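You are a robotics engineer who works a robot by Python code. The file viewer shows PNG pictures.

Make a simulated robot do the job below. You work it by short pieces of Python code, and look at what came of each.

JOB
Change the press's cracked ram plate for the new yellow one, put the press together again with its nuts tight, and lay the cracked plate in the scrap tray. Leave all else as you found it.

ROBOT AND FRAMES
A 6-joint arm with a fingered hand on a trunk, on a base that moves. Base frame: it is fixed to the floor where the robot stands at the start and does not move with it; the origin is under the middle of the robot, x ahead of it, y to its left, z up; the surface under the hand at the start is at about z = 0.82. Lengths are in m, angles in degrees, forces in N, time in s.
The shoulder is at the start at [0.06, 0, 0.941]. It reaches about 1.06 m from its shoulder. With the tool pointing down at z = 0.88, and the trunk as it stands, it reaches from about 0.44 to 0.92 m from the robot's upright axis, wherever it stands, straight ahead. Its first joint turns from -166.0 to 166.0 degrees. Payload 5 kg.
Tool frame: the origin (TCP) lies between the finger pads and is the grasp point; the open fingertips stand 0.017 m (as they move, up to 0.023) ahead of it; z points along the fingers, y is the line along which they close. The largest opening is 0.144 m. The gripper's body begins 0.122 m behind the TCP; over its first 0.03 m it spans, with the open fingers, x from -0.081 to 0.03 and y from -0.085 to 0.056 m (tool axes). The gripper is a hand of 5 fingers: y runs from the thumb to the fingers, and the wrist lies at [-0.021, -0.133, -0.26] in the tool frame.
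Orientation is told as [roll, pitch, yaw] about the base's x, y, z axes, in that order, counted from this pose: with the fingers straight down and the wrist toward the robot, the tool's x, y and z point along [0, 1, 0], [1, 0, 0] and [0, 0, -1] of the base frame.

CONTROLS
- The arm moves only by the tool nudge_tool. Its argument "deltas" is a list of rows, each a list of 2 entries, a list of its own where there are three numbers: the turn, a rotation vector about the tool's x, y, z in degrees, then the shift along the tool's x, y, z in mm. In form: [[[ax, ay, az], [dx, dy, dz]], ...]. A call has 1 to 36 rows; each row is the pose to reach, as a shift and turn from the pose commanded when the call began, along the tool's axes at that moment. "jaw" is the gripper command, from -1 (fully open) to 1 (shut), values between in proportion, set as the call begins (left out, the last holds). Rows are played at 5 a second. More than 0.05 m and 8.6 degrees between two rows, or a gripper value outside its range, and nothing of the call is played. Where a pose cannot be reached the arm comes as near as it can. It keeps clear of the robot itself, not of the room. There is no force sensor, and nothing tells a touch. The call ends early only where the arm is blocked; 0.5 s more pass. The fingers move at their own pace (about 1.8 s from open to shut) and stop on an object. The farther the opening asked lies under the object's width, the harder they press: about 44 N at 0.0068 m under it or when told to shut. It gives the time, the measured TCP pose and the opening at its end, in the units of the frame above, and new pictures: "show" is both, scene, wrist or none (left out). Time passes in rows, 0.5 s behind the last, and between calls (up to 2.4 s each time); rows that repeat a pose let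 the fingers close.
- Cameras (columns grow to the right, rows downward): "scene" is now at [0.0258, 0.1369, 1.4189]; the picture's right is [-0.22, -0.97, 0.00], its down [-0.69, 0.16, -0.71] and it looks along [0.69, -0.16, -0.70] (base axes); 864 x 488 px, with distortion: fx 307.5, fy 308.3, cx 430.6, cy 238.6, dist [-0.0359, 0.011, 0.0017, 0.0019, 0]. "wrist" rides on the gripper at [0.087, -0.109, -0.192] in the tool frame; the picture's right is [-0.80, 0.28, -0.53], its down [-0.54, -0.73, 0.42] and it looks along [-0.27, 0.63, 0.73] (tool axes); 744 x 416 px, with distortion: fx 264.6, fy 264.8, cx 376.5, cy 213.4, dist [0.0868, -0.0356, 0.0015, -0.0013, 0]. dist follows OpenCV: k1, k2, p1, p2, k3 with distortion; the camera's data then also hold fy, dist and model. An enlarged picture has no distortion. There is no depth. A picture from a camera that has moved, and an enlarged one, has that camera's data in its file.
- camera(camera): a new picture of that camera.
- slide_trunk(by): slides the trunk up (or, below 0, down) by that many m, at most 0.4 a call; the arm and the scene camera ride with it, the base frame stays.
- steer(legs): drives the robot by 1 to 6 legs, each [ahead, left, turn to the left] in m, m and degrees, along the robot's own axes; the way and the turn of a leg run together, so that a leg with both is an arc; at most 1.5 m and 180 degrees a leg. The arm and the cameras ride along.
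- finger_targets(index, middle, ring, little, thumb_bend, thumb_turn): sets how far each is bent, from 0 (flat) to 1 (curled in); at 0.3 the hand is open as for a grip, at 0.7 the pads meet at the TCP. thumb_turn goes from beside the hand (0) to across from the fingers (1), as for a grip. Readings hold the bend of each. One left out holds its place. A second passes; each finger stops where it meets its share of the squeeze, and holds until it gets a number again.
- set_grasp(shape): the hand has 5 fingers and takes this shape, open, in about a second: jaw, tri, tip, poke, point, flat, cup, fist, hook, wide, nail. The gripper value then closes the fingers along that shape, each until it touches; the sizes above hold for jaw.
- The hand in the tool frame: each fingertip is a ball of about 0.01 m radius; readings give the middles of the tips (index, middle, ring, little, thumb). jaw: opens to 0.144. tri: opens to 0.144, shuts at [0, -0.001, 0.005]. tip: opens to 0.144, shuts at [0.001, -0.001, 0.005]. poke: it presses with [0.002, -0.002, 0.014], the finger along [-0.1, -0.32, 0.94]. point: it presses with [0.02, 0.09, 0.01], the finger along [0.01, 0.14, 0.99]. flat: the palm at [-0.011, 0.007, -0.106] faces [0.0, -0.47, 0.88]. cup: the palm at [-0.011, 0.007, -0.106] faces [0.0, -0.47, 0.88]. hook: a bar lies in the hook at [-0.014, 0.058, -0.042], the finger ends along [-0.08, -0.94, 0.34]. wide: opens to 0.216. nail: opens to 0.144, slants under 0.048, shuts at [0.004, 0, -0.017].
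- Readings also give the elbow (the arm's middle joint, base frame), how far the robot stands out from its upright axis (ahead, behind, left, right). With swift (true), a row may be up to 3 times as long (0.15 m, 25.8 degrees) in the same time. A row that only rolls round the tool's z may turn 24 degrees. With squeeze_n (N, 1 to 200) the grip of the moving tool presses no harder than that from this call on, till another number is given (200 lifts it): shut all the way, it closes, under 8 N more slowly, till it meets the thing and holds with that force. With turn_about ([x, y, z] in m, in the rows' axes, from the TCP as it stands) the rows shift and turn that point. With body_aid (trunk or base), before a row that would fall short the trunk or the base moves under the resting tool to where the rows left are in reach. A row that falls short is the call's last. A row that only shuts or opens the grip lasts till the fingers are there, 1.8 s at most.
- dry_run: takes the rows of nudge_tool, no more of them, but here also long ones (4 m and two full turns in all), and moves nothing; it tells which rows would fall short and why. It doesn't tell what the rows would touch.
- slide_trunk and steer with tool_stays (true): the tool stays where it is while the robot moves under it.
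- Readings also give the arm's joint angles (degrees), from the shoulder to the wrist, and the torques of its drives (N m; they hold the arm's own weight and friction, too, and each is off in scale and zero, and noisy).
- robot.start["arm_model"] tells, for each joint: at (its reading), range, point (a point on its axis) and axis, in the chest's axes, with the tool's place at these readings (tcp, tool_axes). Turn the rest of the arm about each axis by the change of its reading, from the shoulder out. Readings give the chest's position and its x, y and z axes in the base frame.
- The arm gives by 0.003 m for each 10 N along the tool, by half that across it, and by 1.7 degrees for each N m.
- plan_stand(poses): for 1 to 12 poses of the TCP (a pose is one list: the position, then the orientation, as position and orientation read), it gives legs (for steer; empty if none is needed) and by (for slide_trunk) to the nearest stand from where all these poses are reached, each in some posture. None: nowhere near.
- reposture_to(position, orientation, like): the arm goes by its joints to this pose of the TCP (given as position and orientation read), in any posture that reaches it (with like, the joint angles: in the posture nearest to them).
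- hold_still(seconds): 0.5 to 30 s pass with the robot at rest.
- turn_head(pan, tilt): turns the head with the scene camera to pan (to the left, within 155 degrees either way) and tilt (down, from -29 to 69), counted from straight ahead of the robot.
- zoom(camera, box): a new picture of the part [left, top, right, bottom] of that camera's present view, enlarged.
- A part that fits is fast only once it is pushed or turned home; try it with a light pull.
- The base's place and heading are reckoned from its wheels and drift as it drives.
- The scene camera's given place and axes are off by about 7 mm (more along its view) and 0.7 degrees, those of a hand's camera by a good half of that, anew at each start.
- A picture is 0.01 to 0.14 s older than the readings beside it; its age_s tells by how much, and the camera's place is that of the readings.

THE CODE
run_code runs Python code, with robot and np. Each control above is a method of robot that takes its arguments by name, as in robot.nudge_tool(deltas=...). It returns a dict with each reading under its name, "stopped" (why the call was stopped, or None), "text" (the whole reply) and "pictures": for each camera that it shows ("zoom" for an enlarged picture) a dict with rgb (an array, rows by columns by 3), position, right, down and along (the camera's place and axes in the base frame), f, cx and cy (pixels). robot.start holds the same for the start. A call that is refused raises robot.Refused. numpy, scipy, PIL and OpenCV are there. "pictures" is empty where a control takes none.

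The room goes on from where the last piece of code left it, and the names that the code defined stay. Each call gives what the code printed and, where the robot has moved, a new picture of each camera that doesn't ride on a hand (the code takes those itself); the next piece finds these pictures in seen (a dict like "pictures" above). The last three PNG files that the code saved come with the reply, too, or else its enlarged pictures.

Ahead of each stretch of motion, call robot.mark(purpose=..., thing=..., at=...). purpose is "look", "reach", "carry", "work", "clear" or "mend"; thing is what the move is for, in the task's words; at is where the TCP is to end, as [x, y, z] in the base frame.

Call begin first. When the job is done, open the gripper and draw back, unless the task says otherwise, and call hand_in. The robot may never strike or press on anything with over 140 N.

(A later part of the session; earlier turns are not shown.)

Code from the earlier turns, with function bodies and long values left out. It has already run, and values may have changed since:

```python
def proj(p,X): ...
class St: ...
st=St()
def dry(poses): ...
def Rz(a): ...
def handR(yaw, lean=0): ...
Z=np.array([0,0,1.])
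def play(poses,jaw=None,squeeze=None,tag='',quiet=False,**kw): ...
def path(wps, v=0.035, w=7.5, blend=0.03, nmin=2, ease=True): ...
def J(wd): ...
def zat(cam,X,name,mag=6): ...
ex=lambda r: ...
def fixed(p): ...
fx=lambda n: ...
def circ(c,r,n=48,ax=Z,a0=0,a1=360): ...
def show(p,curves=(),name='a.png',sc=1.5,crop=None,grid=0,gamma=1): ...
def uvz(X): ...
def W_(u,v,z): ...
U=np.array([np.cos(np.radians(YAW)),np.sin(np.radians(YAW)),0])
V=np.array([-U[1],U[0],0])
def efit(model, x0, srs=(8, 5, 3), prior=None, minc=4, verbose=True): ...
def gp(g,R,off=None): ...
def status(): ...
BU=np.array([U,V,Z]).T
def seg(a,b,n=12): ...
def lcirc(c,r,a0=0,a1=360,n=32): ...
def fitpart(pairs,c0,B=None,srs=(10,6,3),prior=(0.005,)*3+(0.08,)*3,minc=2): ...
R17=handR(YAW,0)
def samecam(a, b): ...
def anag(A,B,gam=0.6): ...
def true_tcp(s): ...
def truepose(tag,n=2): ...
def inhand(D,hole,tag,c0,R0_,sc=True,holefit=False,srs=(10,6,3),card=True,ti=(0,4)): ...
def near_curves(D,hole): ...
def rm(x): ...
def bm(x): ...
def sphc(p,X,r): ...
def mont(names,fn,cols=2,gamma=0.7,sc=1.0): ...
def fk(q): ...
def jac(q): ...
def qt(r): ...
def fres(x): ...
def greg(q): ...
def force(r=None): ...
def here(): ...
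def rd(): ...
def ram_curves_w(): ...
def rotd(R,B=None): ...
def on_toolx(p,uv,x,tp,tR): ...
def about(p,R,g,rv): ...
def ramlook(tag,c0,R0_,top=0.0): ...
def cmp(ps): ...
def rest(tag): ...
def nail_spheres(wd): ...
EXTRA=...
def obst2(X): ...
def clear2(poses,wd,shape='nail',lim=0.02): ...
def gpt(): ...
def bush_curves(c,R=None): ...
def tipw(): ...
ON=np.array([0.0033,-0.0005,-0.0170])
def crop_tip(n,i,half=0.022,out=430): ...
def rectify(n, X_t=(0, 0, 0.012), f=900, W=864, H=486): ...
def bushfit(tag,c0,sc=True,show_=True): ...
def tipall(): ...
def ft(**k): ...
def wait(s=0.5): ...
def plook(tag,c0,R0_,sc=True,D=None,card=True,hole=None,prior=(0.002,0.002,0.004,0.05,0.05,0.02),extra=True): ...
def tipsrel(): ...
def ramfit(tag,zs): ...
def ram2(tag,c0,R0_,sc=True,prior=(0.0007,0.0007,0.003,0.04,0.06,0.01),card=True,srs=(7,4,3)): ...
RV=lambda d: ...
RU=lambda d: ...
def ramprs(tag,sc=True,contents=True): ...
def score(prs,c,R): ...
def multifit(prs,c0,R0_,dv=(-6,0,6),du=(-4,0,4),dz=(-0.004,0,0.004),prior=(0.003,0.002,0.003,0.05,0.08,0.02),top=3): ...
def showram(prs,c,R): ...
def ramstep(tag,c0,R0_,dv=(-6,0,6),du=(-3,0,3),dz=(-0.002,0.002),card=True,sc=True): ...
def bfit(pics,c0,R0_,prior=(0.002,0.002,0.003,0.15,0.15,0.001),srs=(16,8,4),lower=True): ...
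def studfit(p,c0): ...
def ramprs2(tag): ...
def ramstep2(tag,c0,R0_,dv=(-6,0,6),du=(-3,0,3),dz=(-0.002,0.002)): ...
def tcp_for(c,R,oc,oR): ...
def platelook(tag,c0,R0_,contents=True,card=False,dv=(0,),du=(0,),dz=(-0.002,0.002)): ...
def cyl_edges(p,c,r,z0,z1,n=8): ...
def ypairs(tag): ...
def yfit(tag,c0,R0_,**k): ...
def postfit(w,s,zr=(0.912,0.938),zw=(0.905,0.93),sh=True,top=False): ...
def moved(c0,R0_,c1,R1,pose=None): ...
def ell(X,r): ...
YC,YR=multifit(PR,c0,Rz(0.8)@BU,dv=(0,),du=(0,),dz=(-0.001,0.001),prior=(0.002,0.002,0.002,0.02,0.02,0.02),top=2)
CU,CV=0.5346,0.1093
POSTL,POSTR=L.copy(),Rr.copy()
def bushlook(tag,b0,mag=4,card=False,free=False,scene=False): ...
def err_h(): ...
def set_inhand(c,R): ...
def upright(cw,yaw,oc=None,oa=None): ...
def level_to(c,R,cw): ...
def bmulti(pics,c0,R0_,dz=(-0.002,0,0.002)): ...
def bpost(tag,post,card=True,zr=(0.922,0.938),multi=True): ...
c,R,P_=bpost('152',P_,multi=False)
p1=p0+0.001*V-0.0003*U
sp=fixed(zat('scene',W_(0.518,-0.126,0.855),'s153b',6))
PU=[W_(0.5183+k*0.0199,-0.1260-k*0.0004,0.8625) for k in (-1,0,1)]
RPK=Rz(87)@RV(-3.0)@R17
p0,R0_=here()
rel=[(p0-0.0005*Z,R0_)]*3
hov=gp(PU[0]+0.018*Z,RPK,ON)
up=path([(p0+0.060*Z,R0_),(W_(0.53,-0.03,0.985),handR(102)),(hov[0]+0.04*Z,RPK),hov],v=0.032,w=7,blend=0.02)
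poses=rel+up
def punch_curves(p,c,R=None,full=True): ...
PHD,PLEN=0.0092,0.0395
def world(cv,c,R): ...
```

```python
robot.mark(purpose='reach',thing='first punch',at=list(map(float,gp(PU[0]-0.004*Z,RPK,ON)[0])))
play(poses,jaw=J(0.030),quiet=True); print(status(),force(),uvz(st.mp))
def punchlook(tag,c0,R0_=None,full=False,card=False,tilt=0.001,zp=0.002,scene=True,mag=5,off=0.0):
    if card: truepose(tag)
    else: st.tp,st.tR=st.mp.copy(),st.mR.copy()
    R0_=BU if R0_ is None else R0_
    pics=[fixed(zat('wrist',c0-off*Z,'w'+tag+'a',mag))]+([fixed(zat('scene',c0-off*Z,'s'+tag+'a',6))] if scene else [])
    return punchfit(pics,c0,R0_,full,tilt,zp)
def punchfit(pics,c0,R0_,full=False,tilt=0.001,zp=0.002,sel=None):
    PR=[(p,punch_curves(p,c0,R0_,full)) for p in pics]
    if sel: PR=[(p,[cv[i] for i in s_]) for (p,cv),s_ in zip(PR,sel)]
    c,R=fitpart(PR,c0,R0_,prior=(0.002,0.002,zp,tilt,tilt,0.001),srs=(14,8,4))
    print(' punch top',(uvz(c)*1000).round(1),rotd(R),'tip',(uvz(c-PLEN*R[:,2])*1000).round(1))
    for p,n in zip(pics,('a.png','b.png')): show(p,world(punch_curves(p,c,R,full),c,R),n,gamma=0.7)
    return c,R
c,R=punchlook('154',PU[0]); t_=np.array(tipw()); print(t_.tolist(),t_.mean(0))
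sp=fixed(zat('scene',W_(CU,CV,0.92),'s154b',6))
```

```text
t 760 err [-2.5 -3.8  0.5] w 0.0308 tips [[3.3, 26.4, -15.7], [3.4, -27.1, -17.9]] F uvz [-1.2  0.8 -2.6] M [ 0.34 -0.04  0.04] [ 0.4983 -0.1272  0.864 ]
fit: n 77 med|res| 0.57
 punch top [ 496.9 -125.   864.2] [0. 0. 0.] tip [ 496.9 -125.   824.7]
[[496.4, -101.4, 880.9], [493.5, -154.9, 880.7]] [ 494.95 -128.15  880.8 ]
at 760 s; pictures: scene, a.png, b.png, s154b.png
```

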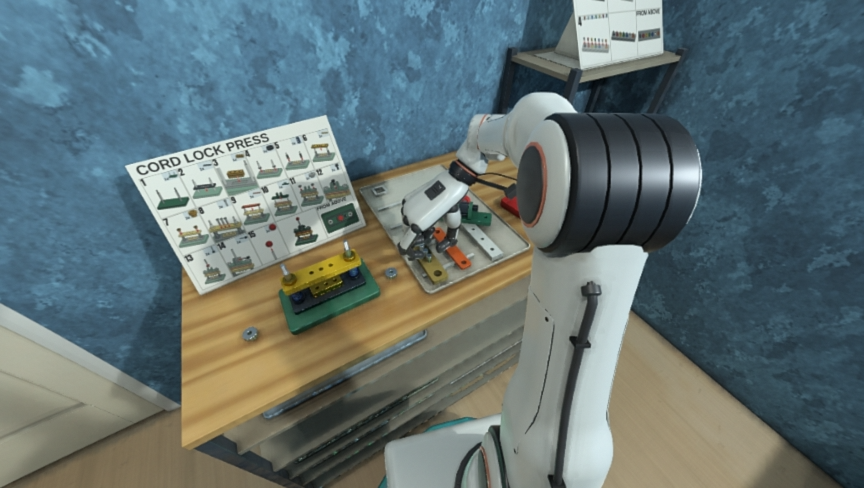

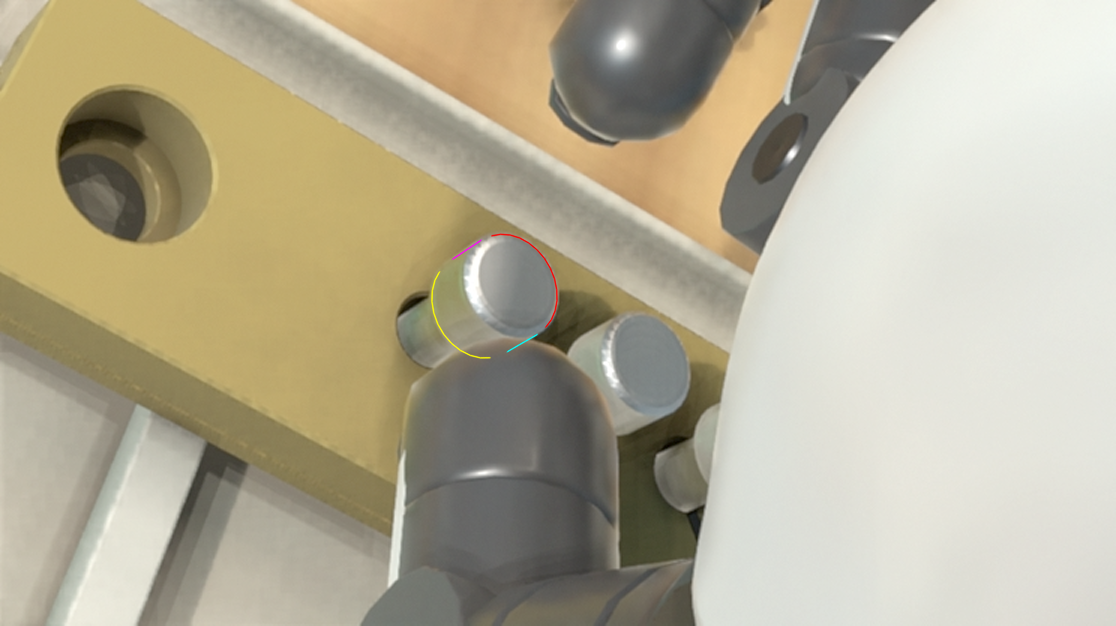

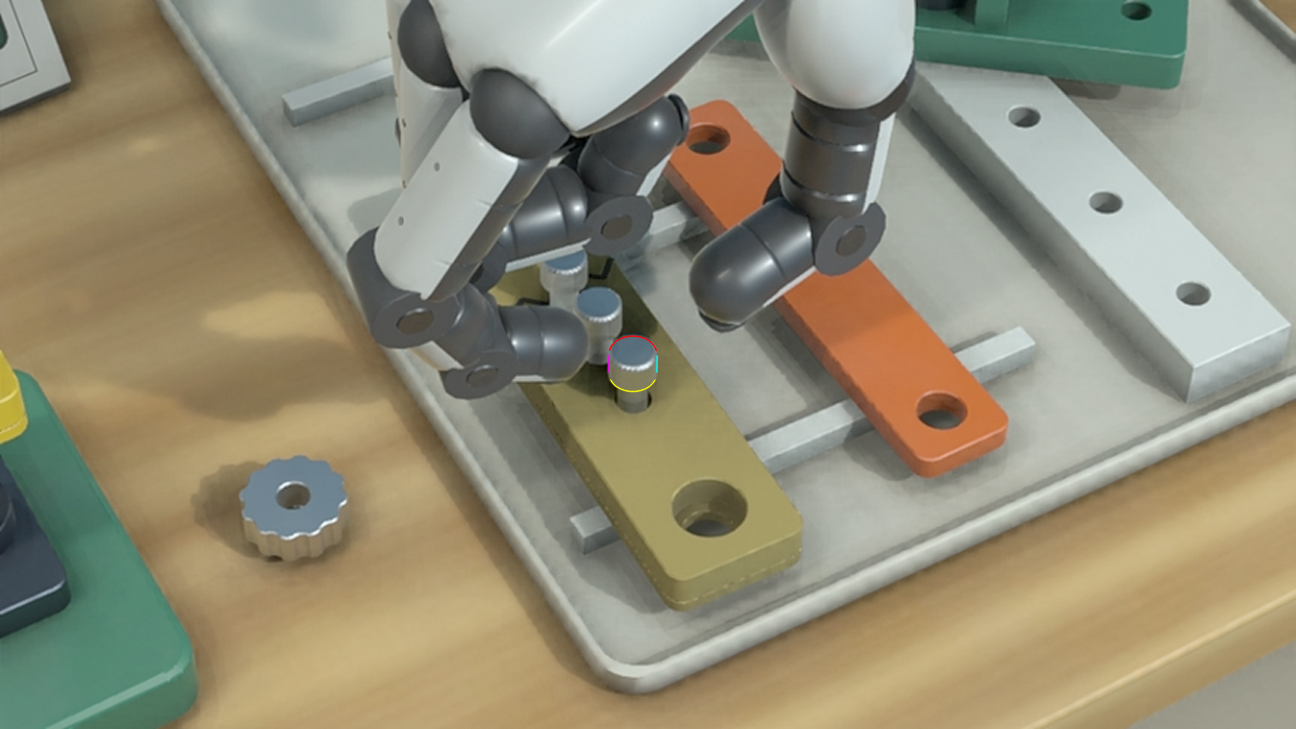

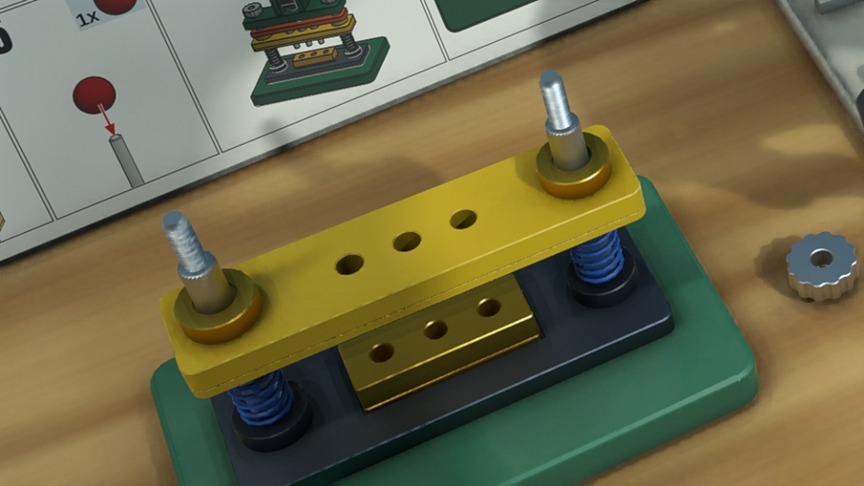

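```python
p0=st.p.copy(); p1=p0-0.0002*U+0.0005*V
zs=[0.860,0.854,0.848,0.8445,0.8425]
poses=[(np.r_[p1[:2],z],RPK) for z in zs]
play(poses,jaw=J(0.022),quiet=True); print(status(),force(),uvz(st.mp))
c,R=punchlook('155',c); t_=np.array(tipw()); print(t_.tolist(),t_.mean(0))
```

```text
t 762 err [-1.8 -0.9  0.2] w 0.0239 tips [[3.4, 20.6, -17.3], [2.5, -22.0, -18.5]] F uvz [-1.4  0.8 -2.7] M [ 0.43 -0.1   0.05] [ 0.4996 -0.1242  0.8427]
fit: n 79 med|res| 0.88
 punch top [ 496.4 -124.9  863.3] [0. 0. 0.] tip [ 496.4 -124.9  823.8]
[[497.5, -104.3, 860.9], [495.9, -146.8, 860.2]] [ 496.7  -125.55  860.55]
at 762 s; pictures: scene, s155a.png, a.png, b.png
```

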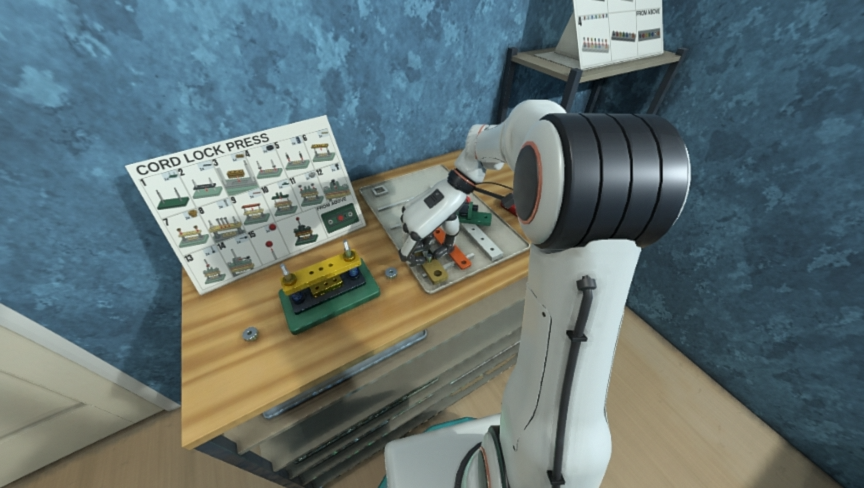

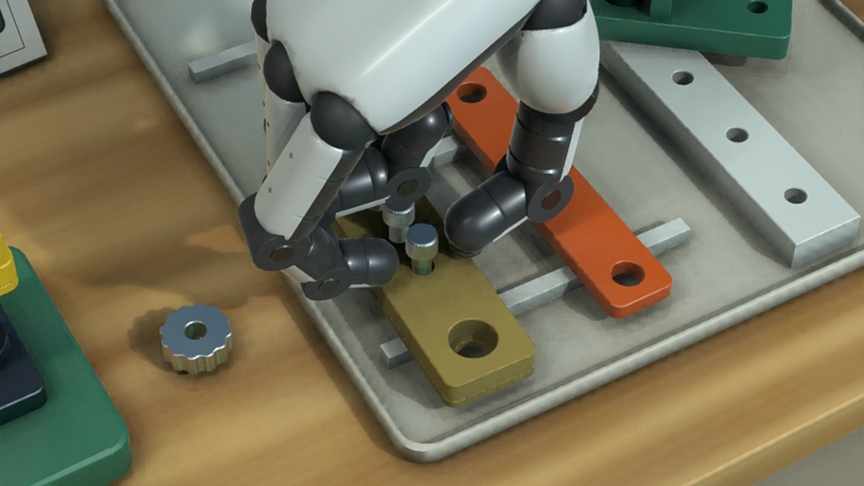

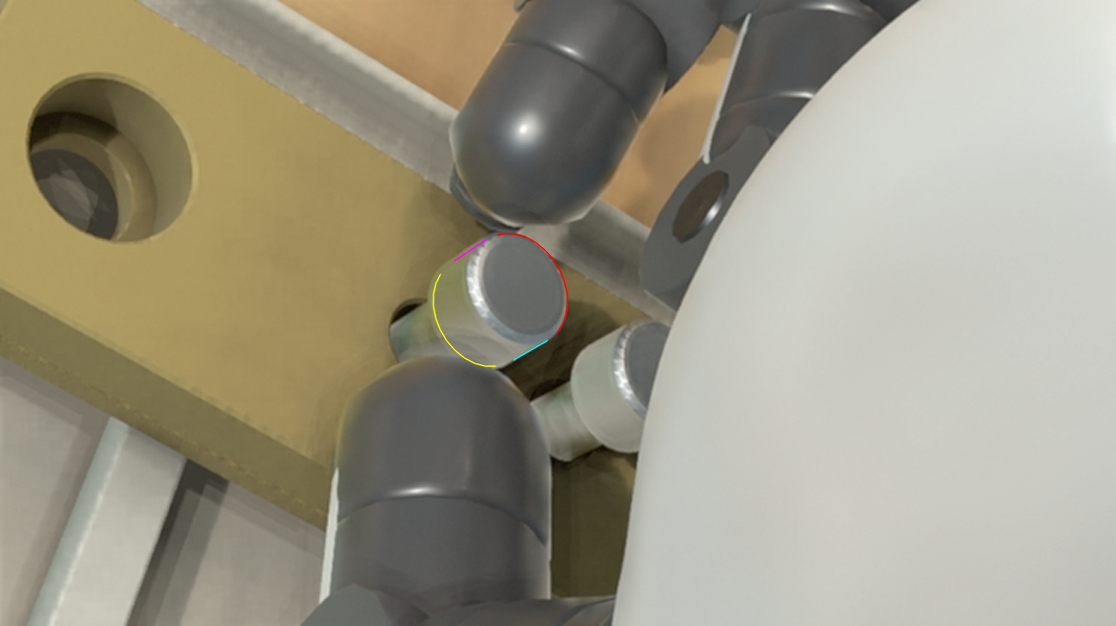

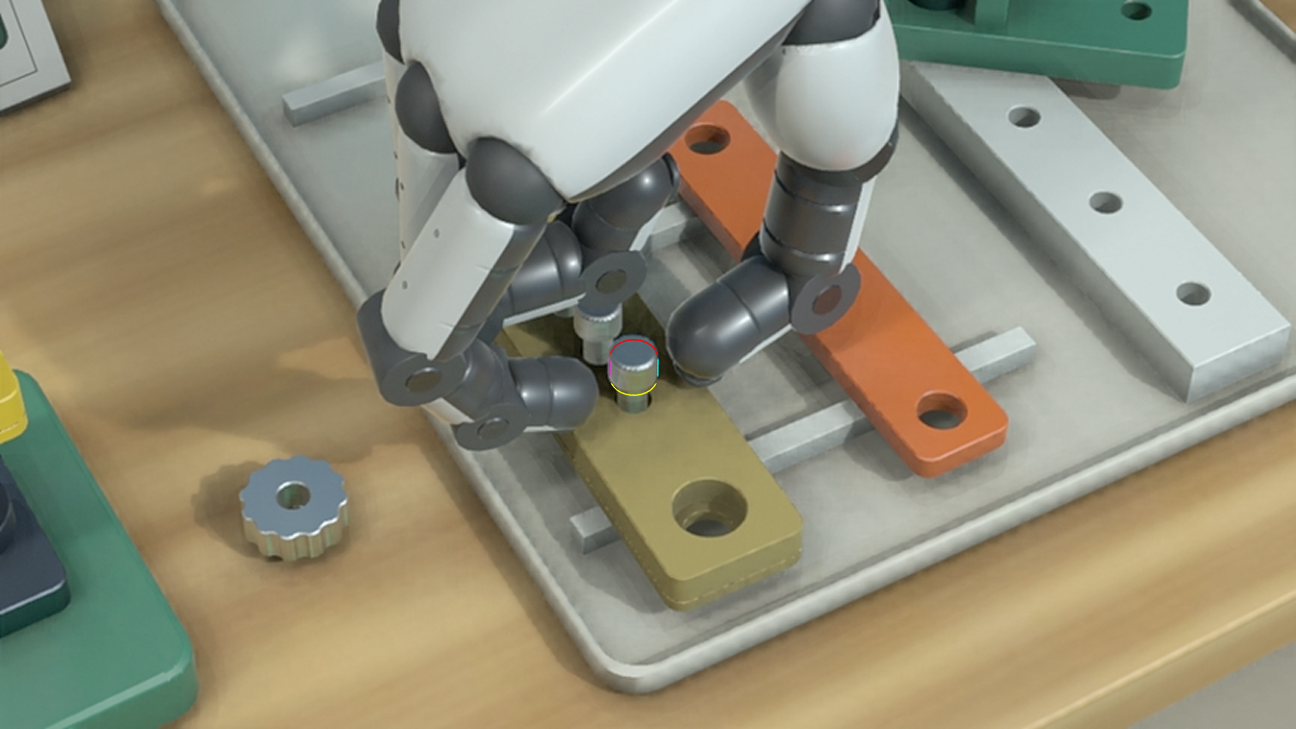

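```python
p1=st.p-0.0014*Z+0.0003*V
play([(p1,RPK),(p1,RPK)],jaw=1,squeeze=5,quiet=True); print(status(),force(),uvz(st.mp))
c,R=punchlook('156',c); t_=np.array(tipw()); print(t_.tolist(),t_.mean(0))
```

```text
t 763 err [-1.7 -1.2  1.4] w 0.0084 tips [[5.4, 13.5, -15.2], [3.9, -17.9, -17.0]] F uvz [-1.3  1.5 -2.8] M [ 0.35 -0.13 -0.04] [ 0.4996 -0.1242  0.8425]
fit: n 70 med|res| 0.83
 punch top [ 497.4 -125.   864.7] [0. 0. 0.] tip [ 497.4 -125.   825.2]
[[495.0, -111.1, 858.3], [494.7, -142.6, 858.7]] [ 494.85 -126.85  858.5 ]
at 763 s; pictures: scene, s156a.png, a.png, b.png
```

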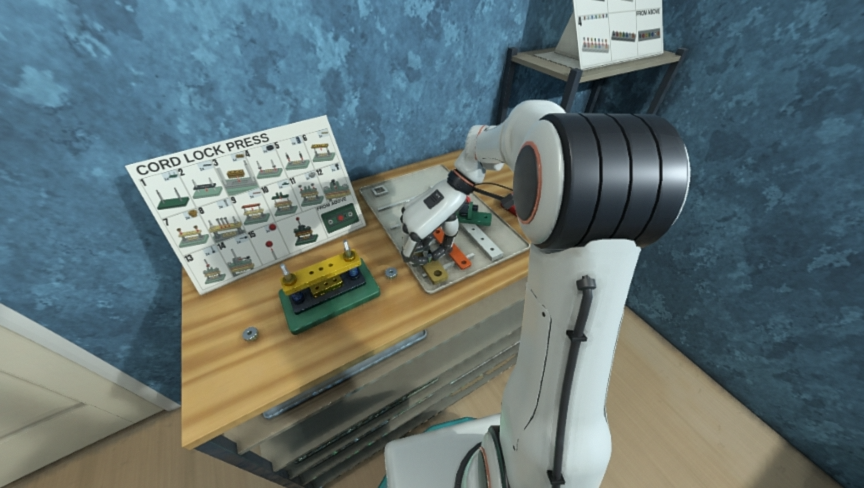

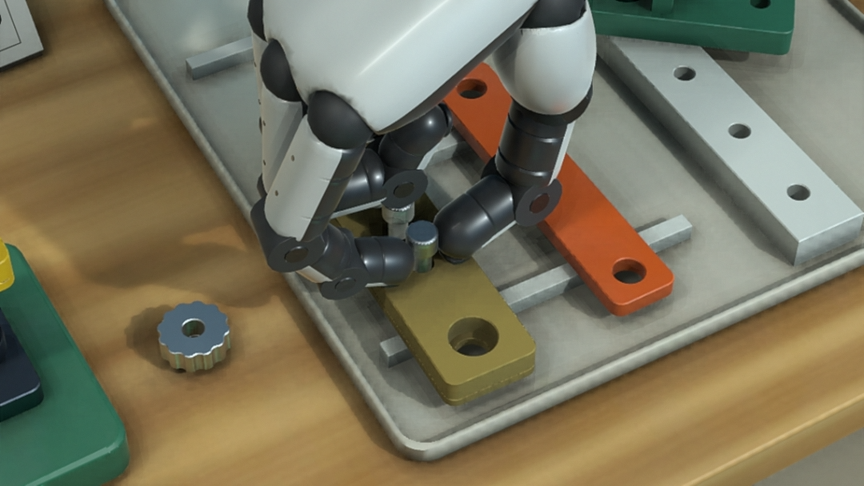

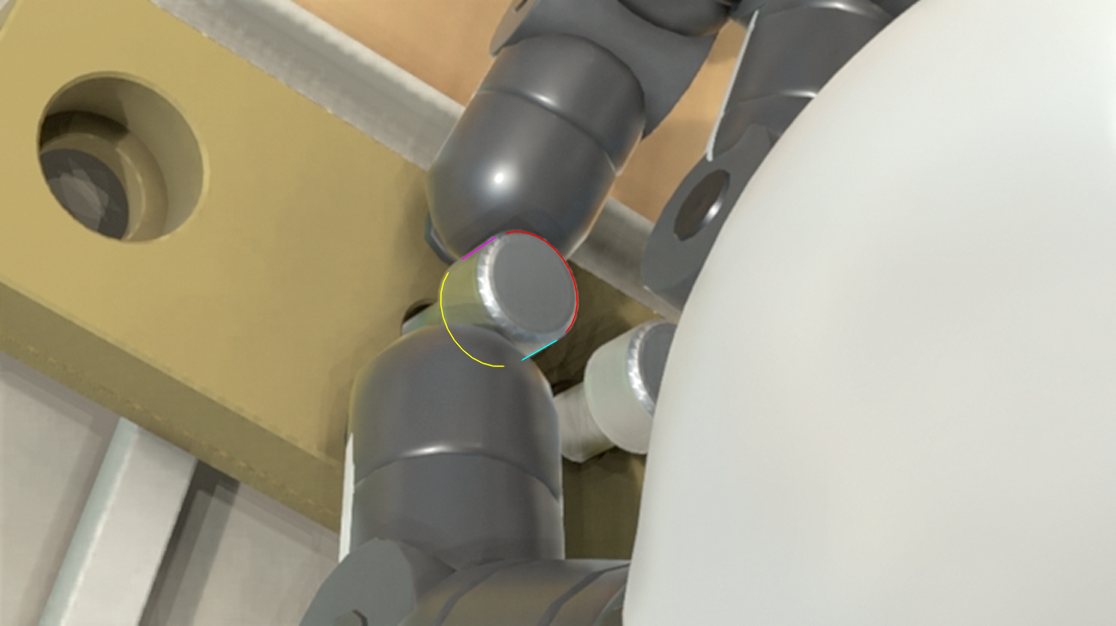

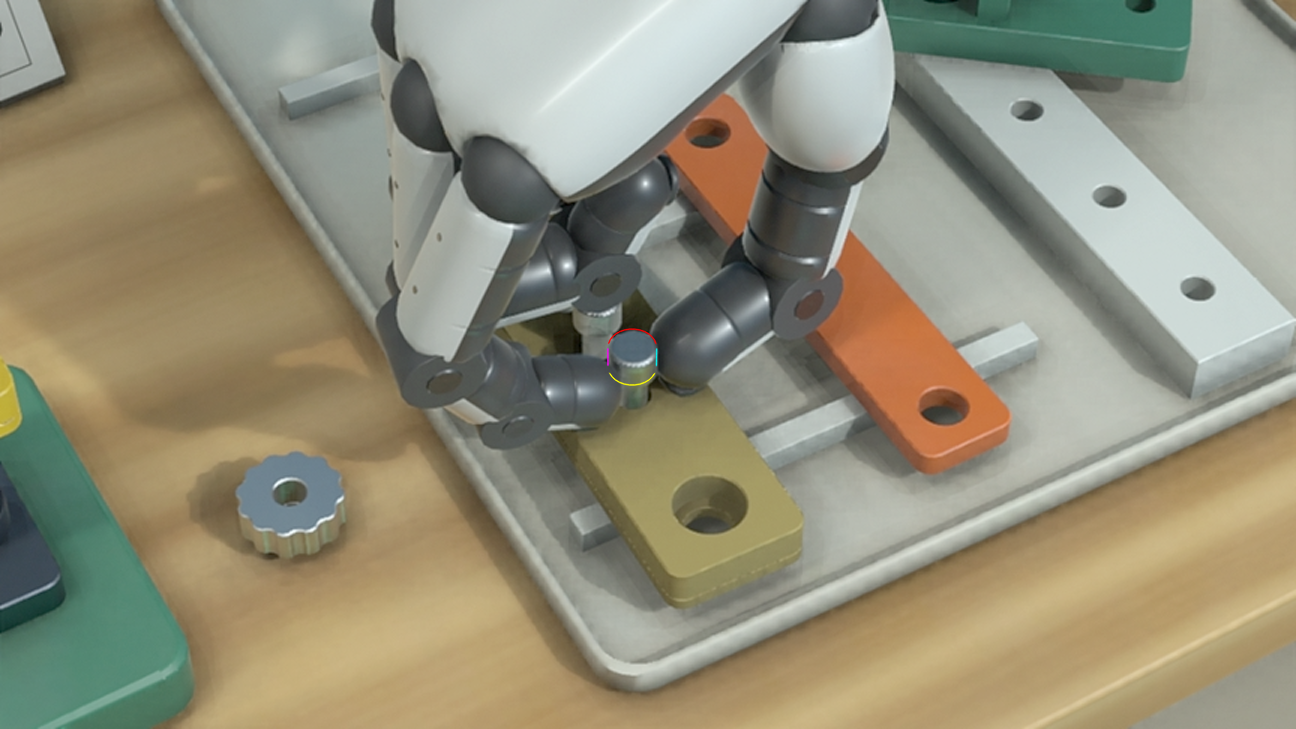

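```python
YH=[YC+k*0.0199*YR[:,1] for k in (1,0,-1)]
p0=st.p.copy()
robot.mark(purpose='carry',thing='first punch',at=list(map(float,YH[0]+0.002*Z)))
play([(p0+dz*Z+0.0005*U,RPK) for dz in (0.001,0.004,0.009,0.016,0.024,0.032,0.038)],quiet=True); print(status(),force(),uvz(st.mp))
c0=c+(st.mp-st.tp)
c,R=punchlook('157',c0,full=True,tilt=0.08,off=0.015,mag=4.5); t_=np.array(tipw()); print(t_.tolist(),t_.mean(0))
```

```text
t 765 err [-0.3 -1.  -0.2] w 0.0082 tips [[5.2, 13.1, -16.1], [3.3, -16.4, -17.7]] F uvz [-1.1  1.  -3.4] M [ 0.25 -0.21 -0.09] [ 0.5015 -0.1245  0.8789]
fit: n 123 med|res| 0.78
 punch top [ 498.4 -124.8  901.4] [-2.62 -1.65  0.  ] tip [ 499.5 -126.6  862. ]
[[497.1, -111.9, 895.6], [497.4, -141.5, 895.9]] [ 497.25 -126.7   895.75]
at 765 s; pictures: scene, s157a.png, a.png, b.png
```

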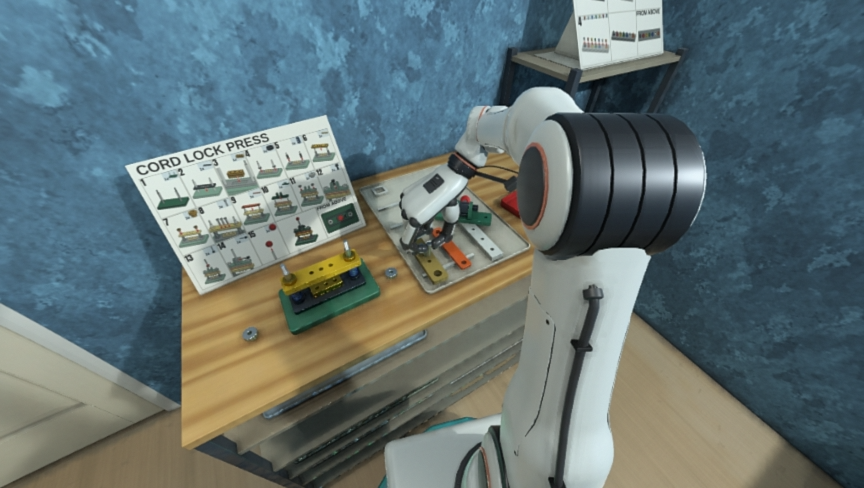

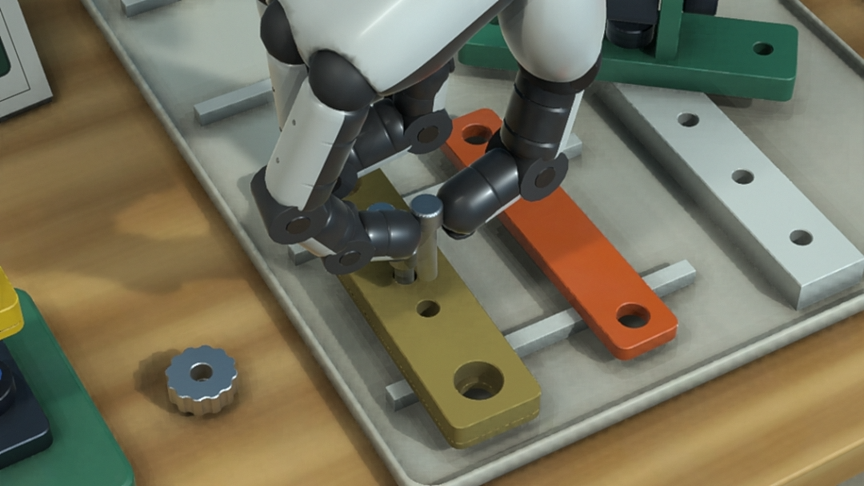

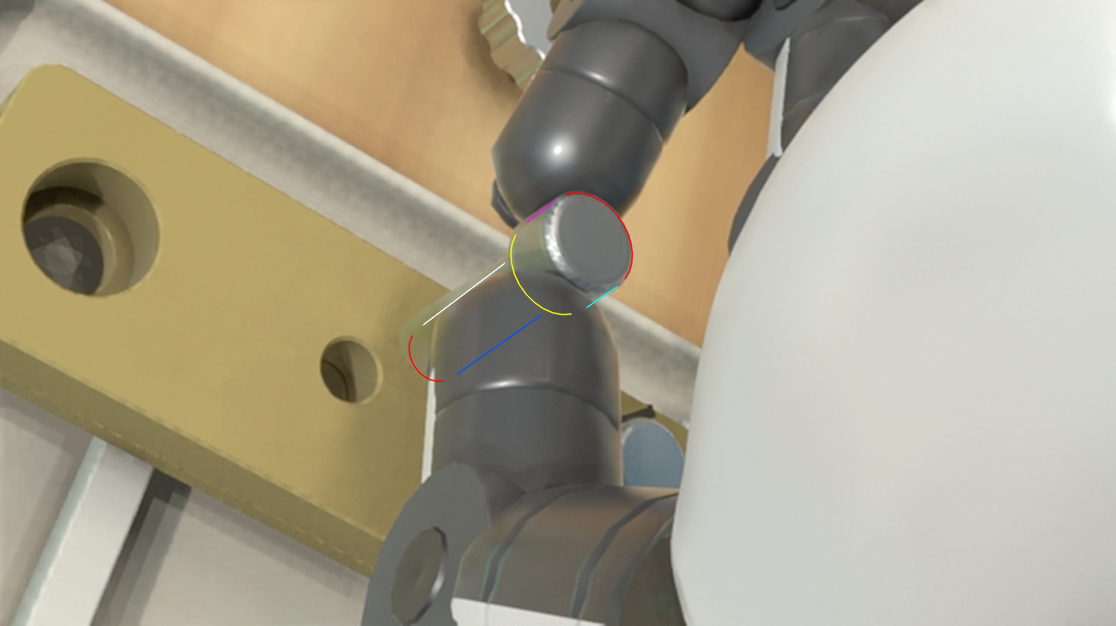

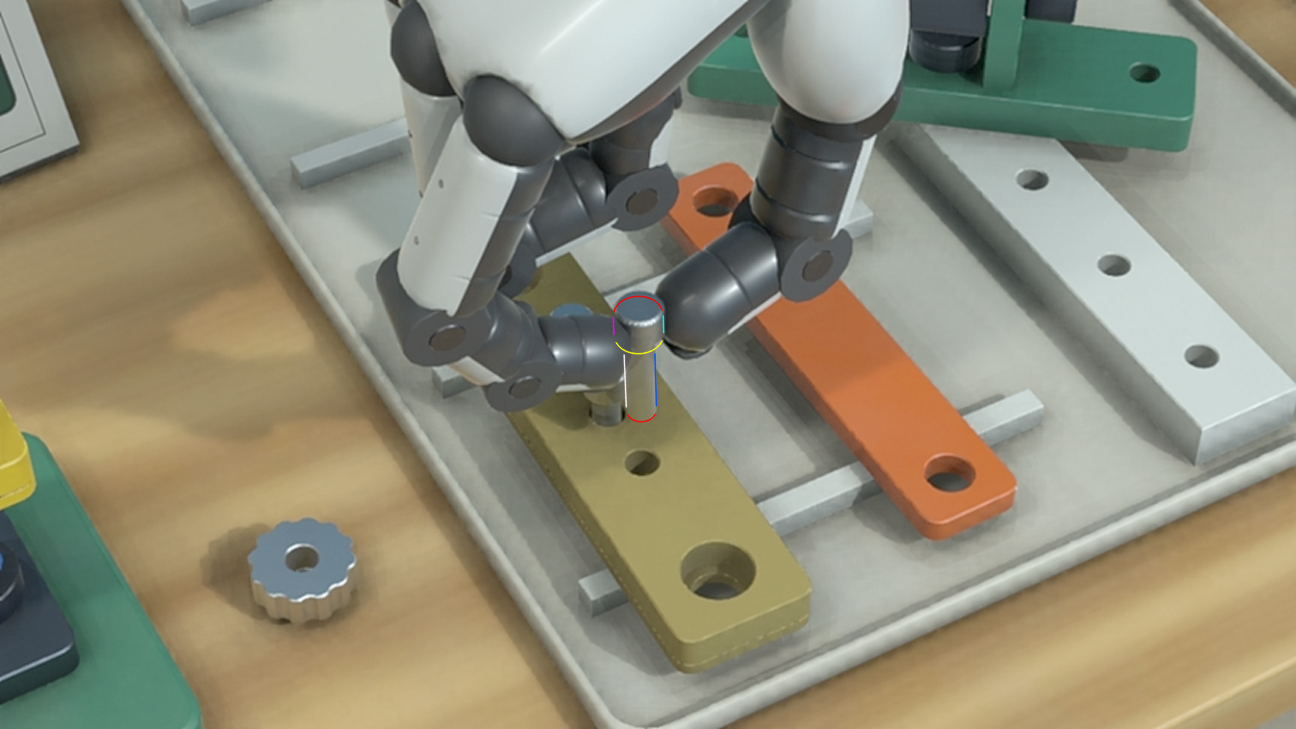

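```python
def enh(p,X,name,half=70,sc=6,curves=(),tag=None):
    u,v=proj(p,X)[0].astype(int); H_,W__=p['rgb'].shape[:2]
    x0,y0=max(0,u-half),max(0,v-half); x1,y1=min(W__,u+half),min(H_,v+half)
    im=p['rgb'].astype(float); cr=im[y0:y1,x0:x1]; lo,hi=np.percentile(cr,2,axis=(0,1)),np.percentile(cr,98,axis=(0,1))
    q=dict(p); q['rgb']=np.clip((im-lo)/(hi-lo)*255,0,255).astype(np.uint8)
    show(q,curves,name,sc=sc,crop=(x0,y0,x1,y1),grid=10)
w,s=fx('w157a'),fx('s157a')
enh(w,c-0.025*Z,'a.png',half=80,sc=6); enh(s,c-0.02*Z,'b.png',half=60,sc=7)
```

```text
at 765 s; pictures: a.png, b.png
```

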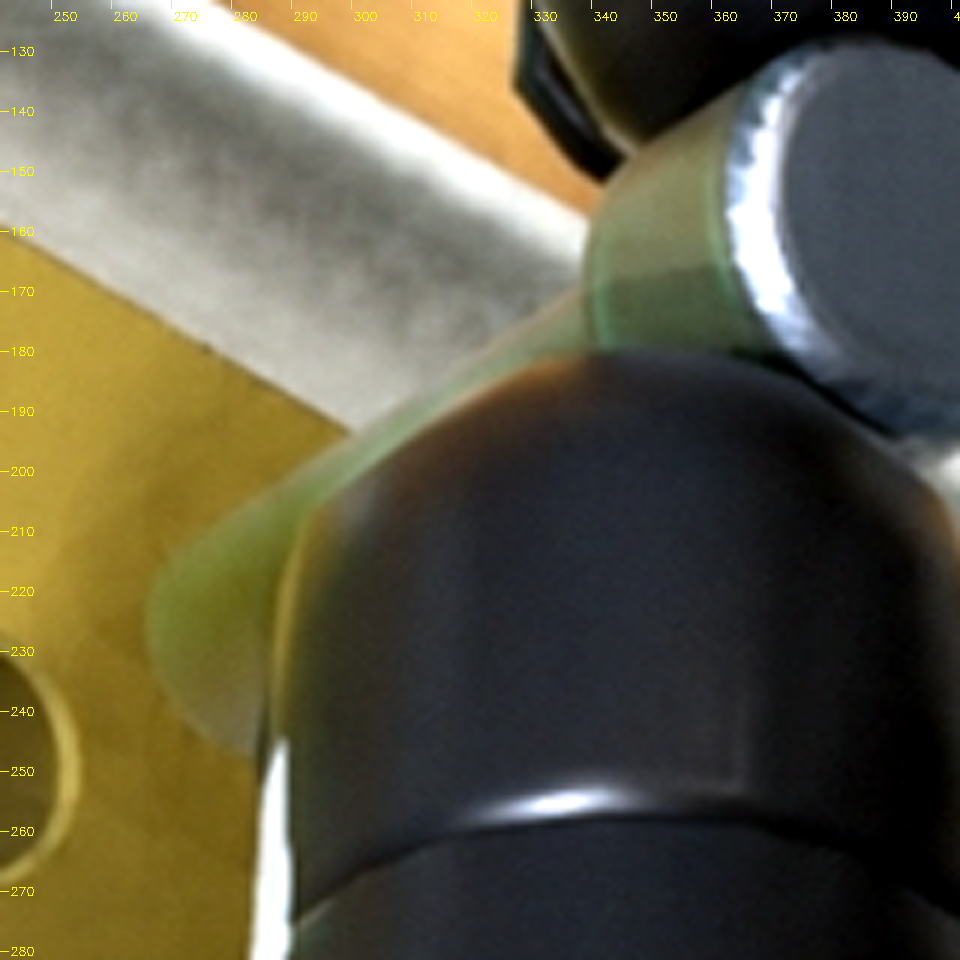

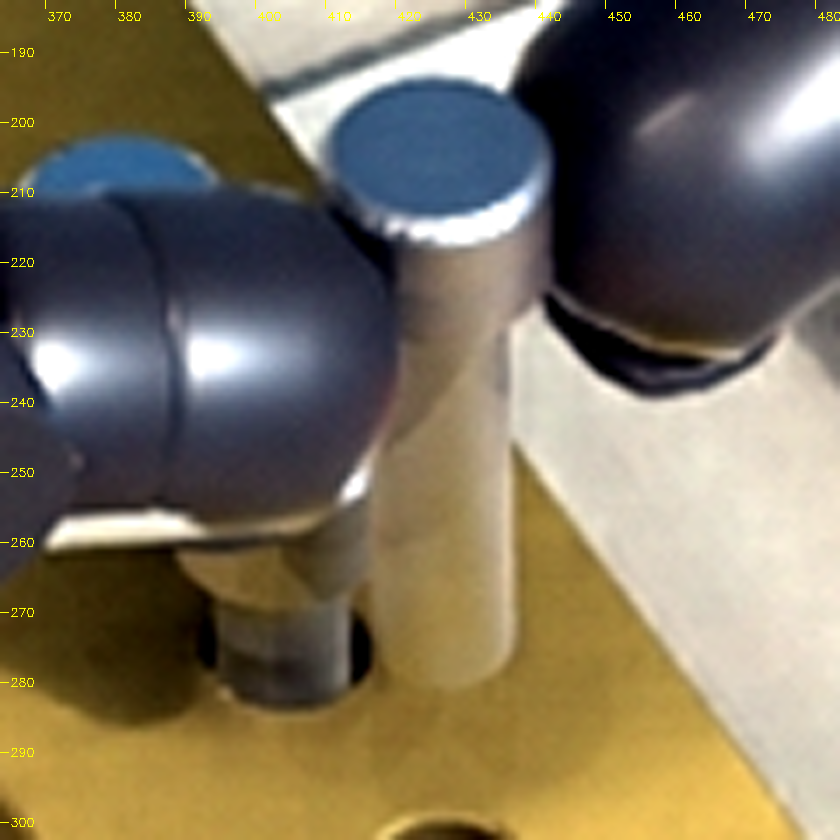

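```python
def pmodel(p,c,R,kind,plen):
    d=R.T@(p['position']-c); a=np.degrees(np.arctan2(d[1],d[0])); t=np.array([-np.sin(np.radians(a)),np.cos(np.radians(a)),0])
    if kind=='w':
        o=[lcirc([0,0,-0.0008],0.0063,a+100,a+260,14),seg(-0.0064*t+[0,0,-0.0015],-0.0064*t+[0,0,-PHD+0.001],6),lcirc([0,0,-PHD+0.0004],0.0063,a-80,a-20,8),
           seg(-0.004*t+[0,0,-PHD-0.008],-0.004*t+[0,0,-plen+0.002],18),lcirc([0,0,-plen+0.0004],0.0039,a-70,a+50,12)]
    elif kind=='s':
        o=[lcirc([0,0,-0.0008],0.0063,a+100,a+260,14)]+[seg(sg*0.004*t+[0,0,-PHD-0.016],sg*0.004*t+[0,0,-plen+0.002],12) for sg in (1,-1)]+[lcirc([0,0,-plen+0.0004],0.0039,a-70,a+70,10)]
    elif kind=='s2':
        o=[seg(sg*0.004*t+[0,0,-PHD-0.02],sg*0.004*t+[0,0,-plen+0.002],10) for sg in (1,-1)]+[lcirc([0,0,-plen+0.0004],0.0039,a-70,a+70,10)]
    return world(o,c,R)
def pfit(pk,c0,R0_,srs=(6,4,3),pl=0.0003,names=('a.png','b.png'),extra=(),draw=True):
    def un(x): return c0+x[:3],ex(x[3]*U+x[4]*V)@R0_,PLEN+x[5]
    def model(x):
        c,R,l=un(x); return [(p,cv) for p,k in pk for cv in pmodel(p,c,R,k,l)]
    x=efit(model,np.zeros(6),srs=srs,prior=np.array([0.002,0.002,0.002,0.06,0.06,pl]),minc=1.2); c,R,l=un(x)
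    print(' top',(uvz(c)*1000).round(1),rotd(R),'len %.1f'%(l*1000),'tip',(uvz(c-l*R[:,2])*1000).round(1))
    if draw:
        for (p,k),n in zip(pk,names): enh(p,c-0.024*R[:,2],n,half=115 if k=='w' else 75,sc=4 if k=='w' else 6,curves=pmodel(p,c,R,k,l)+list(extra))
    return c,R,l
print(status())
c1,R1_,l1=pfit([(w,'w'),(s,'s')],c+0.0005*Z+0.0003*U,BU,pl=0.003)
```

```text
t 765 err [-0.3 -1.  -0.2] w 0.0082 tips [[5.2, 13.1, -16.1], [3.3, -16.4, -17.7]]
fit: n 108 med|res| 0.44
 top [ 497.8 -125.6  902.4] [ 0.12 -0.29 -0.  ] len 39.0 tip [ 498.  -125.5  863.3]
at 765 s; pictures: a.png, b.png
```

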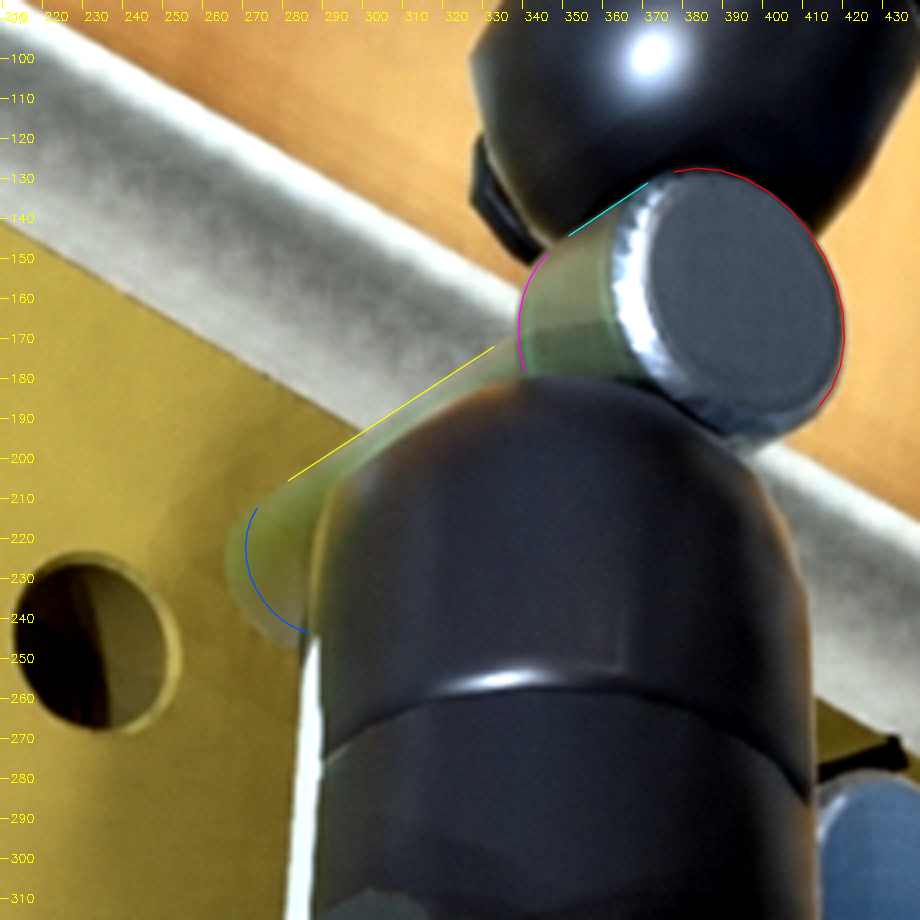

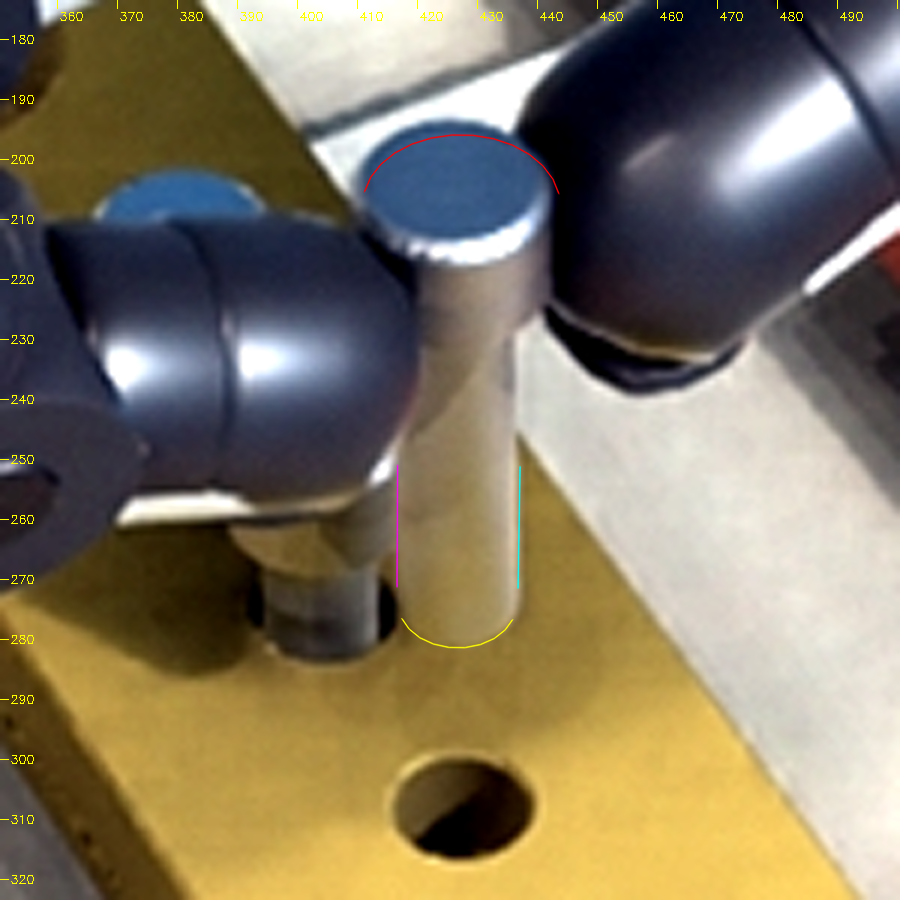

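```python
PLEN=0.0407
c,R,l=pfit([(w,'w'),(s,'s')],c1,R1_,draw=False)
set_inhand(c,R); print(st.oc,st.oa)
EXTRA['bushL']=('cap',[uvz(POSTL)[0],uvz(POSTL)[1],0.9105],[uvz(POSTL)[0],uvz(POSTL)[1],0.911],0.0155)
EXTRA['bushR']=('cap',[uvz(POSTR)[0],uvz(POSTR)[1],0.9105],[uvz(POSTR)[0],uvz(POSTR)[1],0.911],0.0155)
for yaw in (45,55,65):
    for k in range(3):
        print(yaw,k,clear2([upright(YH[k]+z*Z,yaw) for z in (0.045,0.033,0.021)],0.022))
tg=upright(YH[0]+(PLEN+0.005)*Z,58); tg=(tg[0]+0.001*U,tg[1])
mid=upright(W_(0.497,-0.04,0.985),84); mid2=upright(W_(0.522,0.105,0.995),62)
poses=path([(st.p+0.02*Z,st.R),mid,mid2,(tg[0]+0.012*Z,tg[1]),tg],v=0.028,w=5,blend=0.022)
print(len(poses),clear2(poses,0.01),dry(poses))
print([(uvz(p+R_@st.oc)*1000).round(0).tolist() for p,R_ in poses])
```

```text
fit: n 106 med|res| 0.22
 top [ 497.9 -125.4  902.2] [-0.13 -0.15  0.  ] len 41.0 tip [ 498.  -125.5  861.2]
[ 0.0037 -0.0001 -0.0233] [ 0.008   0.0475 -0.9988]
45 0 {'stack': (8, 2), 'punch': (12, 2), 'bushL': (20, 2)}
45 1 {'stack': (8, 2), 'studR': (19, 2), 'punch': (12, 2)}
45 2 {'stack': (8, 2), 'studR': (8, 2), 'postR': (20, 2), 'punch': (13, 2), 'bushR': (18, 2)}
55 0 {'stack': (6, 2), 'studL': (20, 0), 'postL': (18, 2), 'punch': (9, 2), 'bushL': (15, 2)}
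55 1 {'stack': (7, 2), 'punch': (9, 2)}
55 2 {'stack': (7, 2), 'studR': (14, 2), 'postR': (14, 2), 'punch': (11, 2), 'bushR': (13, 2)}
65 0 {'stack': (6, 2), 'studL': (14, 0), 'postL': (12, 2), 'punch': (6, 2), 'bushL': (11, 2)}
65 1 {'stack': (6, 2), 'studR': (19, 2), 'punch': (6, 2)}
65 2 {'stack': (6, 2), 'studR': (10, 0), 'postR': (8, 2), 'punch': (7, 2), 'bushR': (8, 2)}
14 {'studL': (18, 13), 'studR': (14, 7)} every row is in reach
fingertips at the last pose, as now bent (base frame): [[0.479, 0.292, 0.954], [0.484, 0.265, 1.018], [0.502, 0.25, 1.027], [0.515, 0.239, 1.034], [0.465, 0.265, 0.954]]
[[498.0, -125.0, 911.0], [498.0, -117.0, 925.0], [498.0, -99.0, 942.0], [498.0, -78.0, 957.0], [497.0, -58.0, 972.0], [498.0, -35.0, 983.0], [502.0, -10.0, 987.0], [507.0, 17.0, 989.0], [511.0, 44.0, 991.0], [516.0, 71.0, 993.0], [521.0, 97.0, 992.0], [529.0, 118.0, 982.0], [535.0, 128.0, 969.0], [536.0, 129.0, 961.0]]
at 765 s; pictures: scene
```

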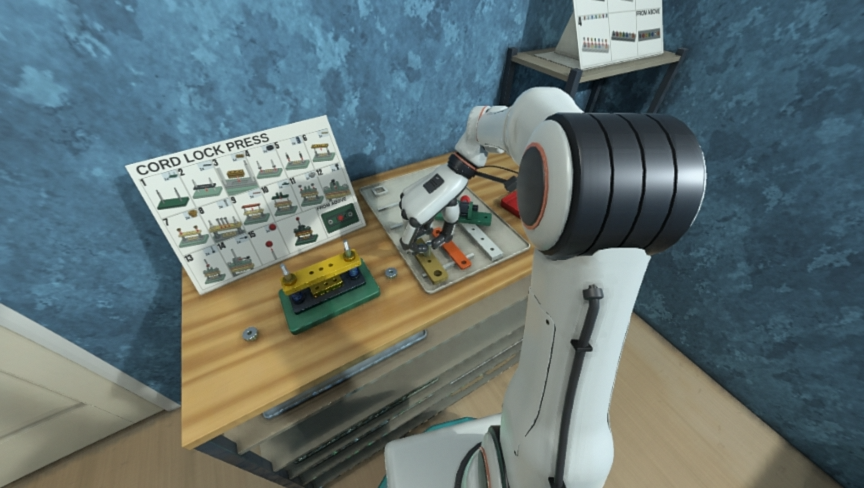

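```python
mid=upright(W_(0.497,-0.04,0.992),84); mid2=upright(W_(0.522,0.105,1.002),62)
poses=path([(st.p+0.02*Z,st.R),mid,mid2,(tg[0]+0.014*Z,tg[1]),tg],v=0.028,w=5,blend=0.022)
play(poses,quiet=True); print(status(),force(),uvz(st.mp))
def holefit(p,holes):
    def model(x): return [(p,circ(h+x[0]*U+x[1]*V,0.0049)) for h in holes]
    x=efit(model,np.zeros(2),srs=(8,4,3),prior=np.array([0.002,0.002]),minc=3); return x[0]*U+x[1]*V
def phole(tag,k,free,skind='s'):
    truepose(tag)
    c0=st.tp+st.tR@st.oc; a=st.tR@st.oa; R0_=ex(np.cross(Z,a))@BU
    w=fixed(zat('wrist',c0-0.03*Z,'w'+tag+'a',4.5)); s=fixed(zat('scene',c0-0.03*Z,'s'+tag+'a',6))
    print(' predicted tip - hole',(uvz(c0-PLEN*a-YH[k])*1000).round(1))
    ex_=[circ(h,0.0049) for h in YH]
    c,R,l=pfit([(w,'w'),(s,skind)],c0,R0_,extra=ex_)
    print(' fitted tip - hole',(uvz(c-l*R[:,2]-YH[k])*1000).round(1))
    if free: print(' hole shift seen by scene',(uvz(holefit(s,[YH[i] for i in free]))*1000).round(1))
    return c,R,w,s
c,R,w,s=phole('158',0,[1,2])
```

```text
t 768 err [-0.7 -1.3  0.8] w 0.0082 tips [[5.2, 13.1, -16.1], [5.3, -17.3, -18.5]] F uvz [-0.2 -0.6 -0.7] M [-0.04  0.2   0.03] [0.5376 0.1257 0.938 ]
true-cmd uvz mm [-2.3 -1.3  1.3] z 0.9386
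 predicted tip - hole [-1.3 -1.3  6.3]
fit: n 104 med|res| 0.24
 top [533.2 126.9 962.1] [0.24 0.52 0.  ] len 40.7 tip [532.8 127.  921.4]
 fitted tip - hole [-1.7 -1.6  6.5]
fit: n 65 med|res| 0.71
 hole shift seen by scene [-0.3 -0.3 -0. ]
at 768 s; pictures: scene, s158a.png, a.png, b.png
```

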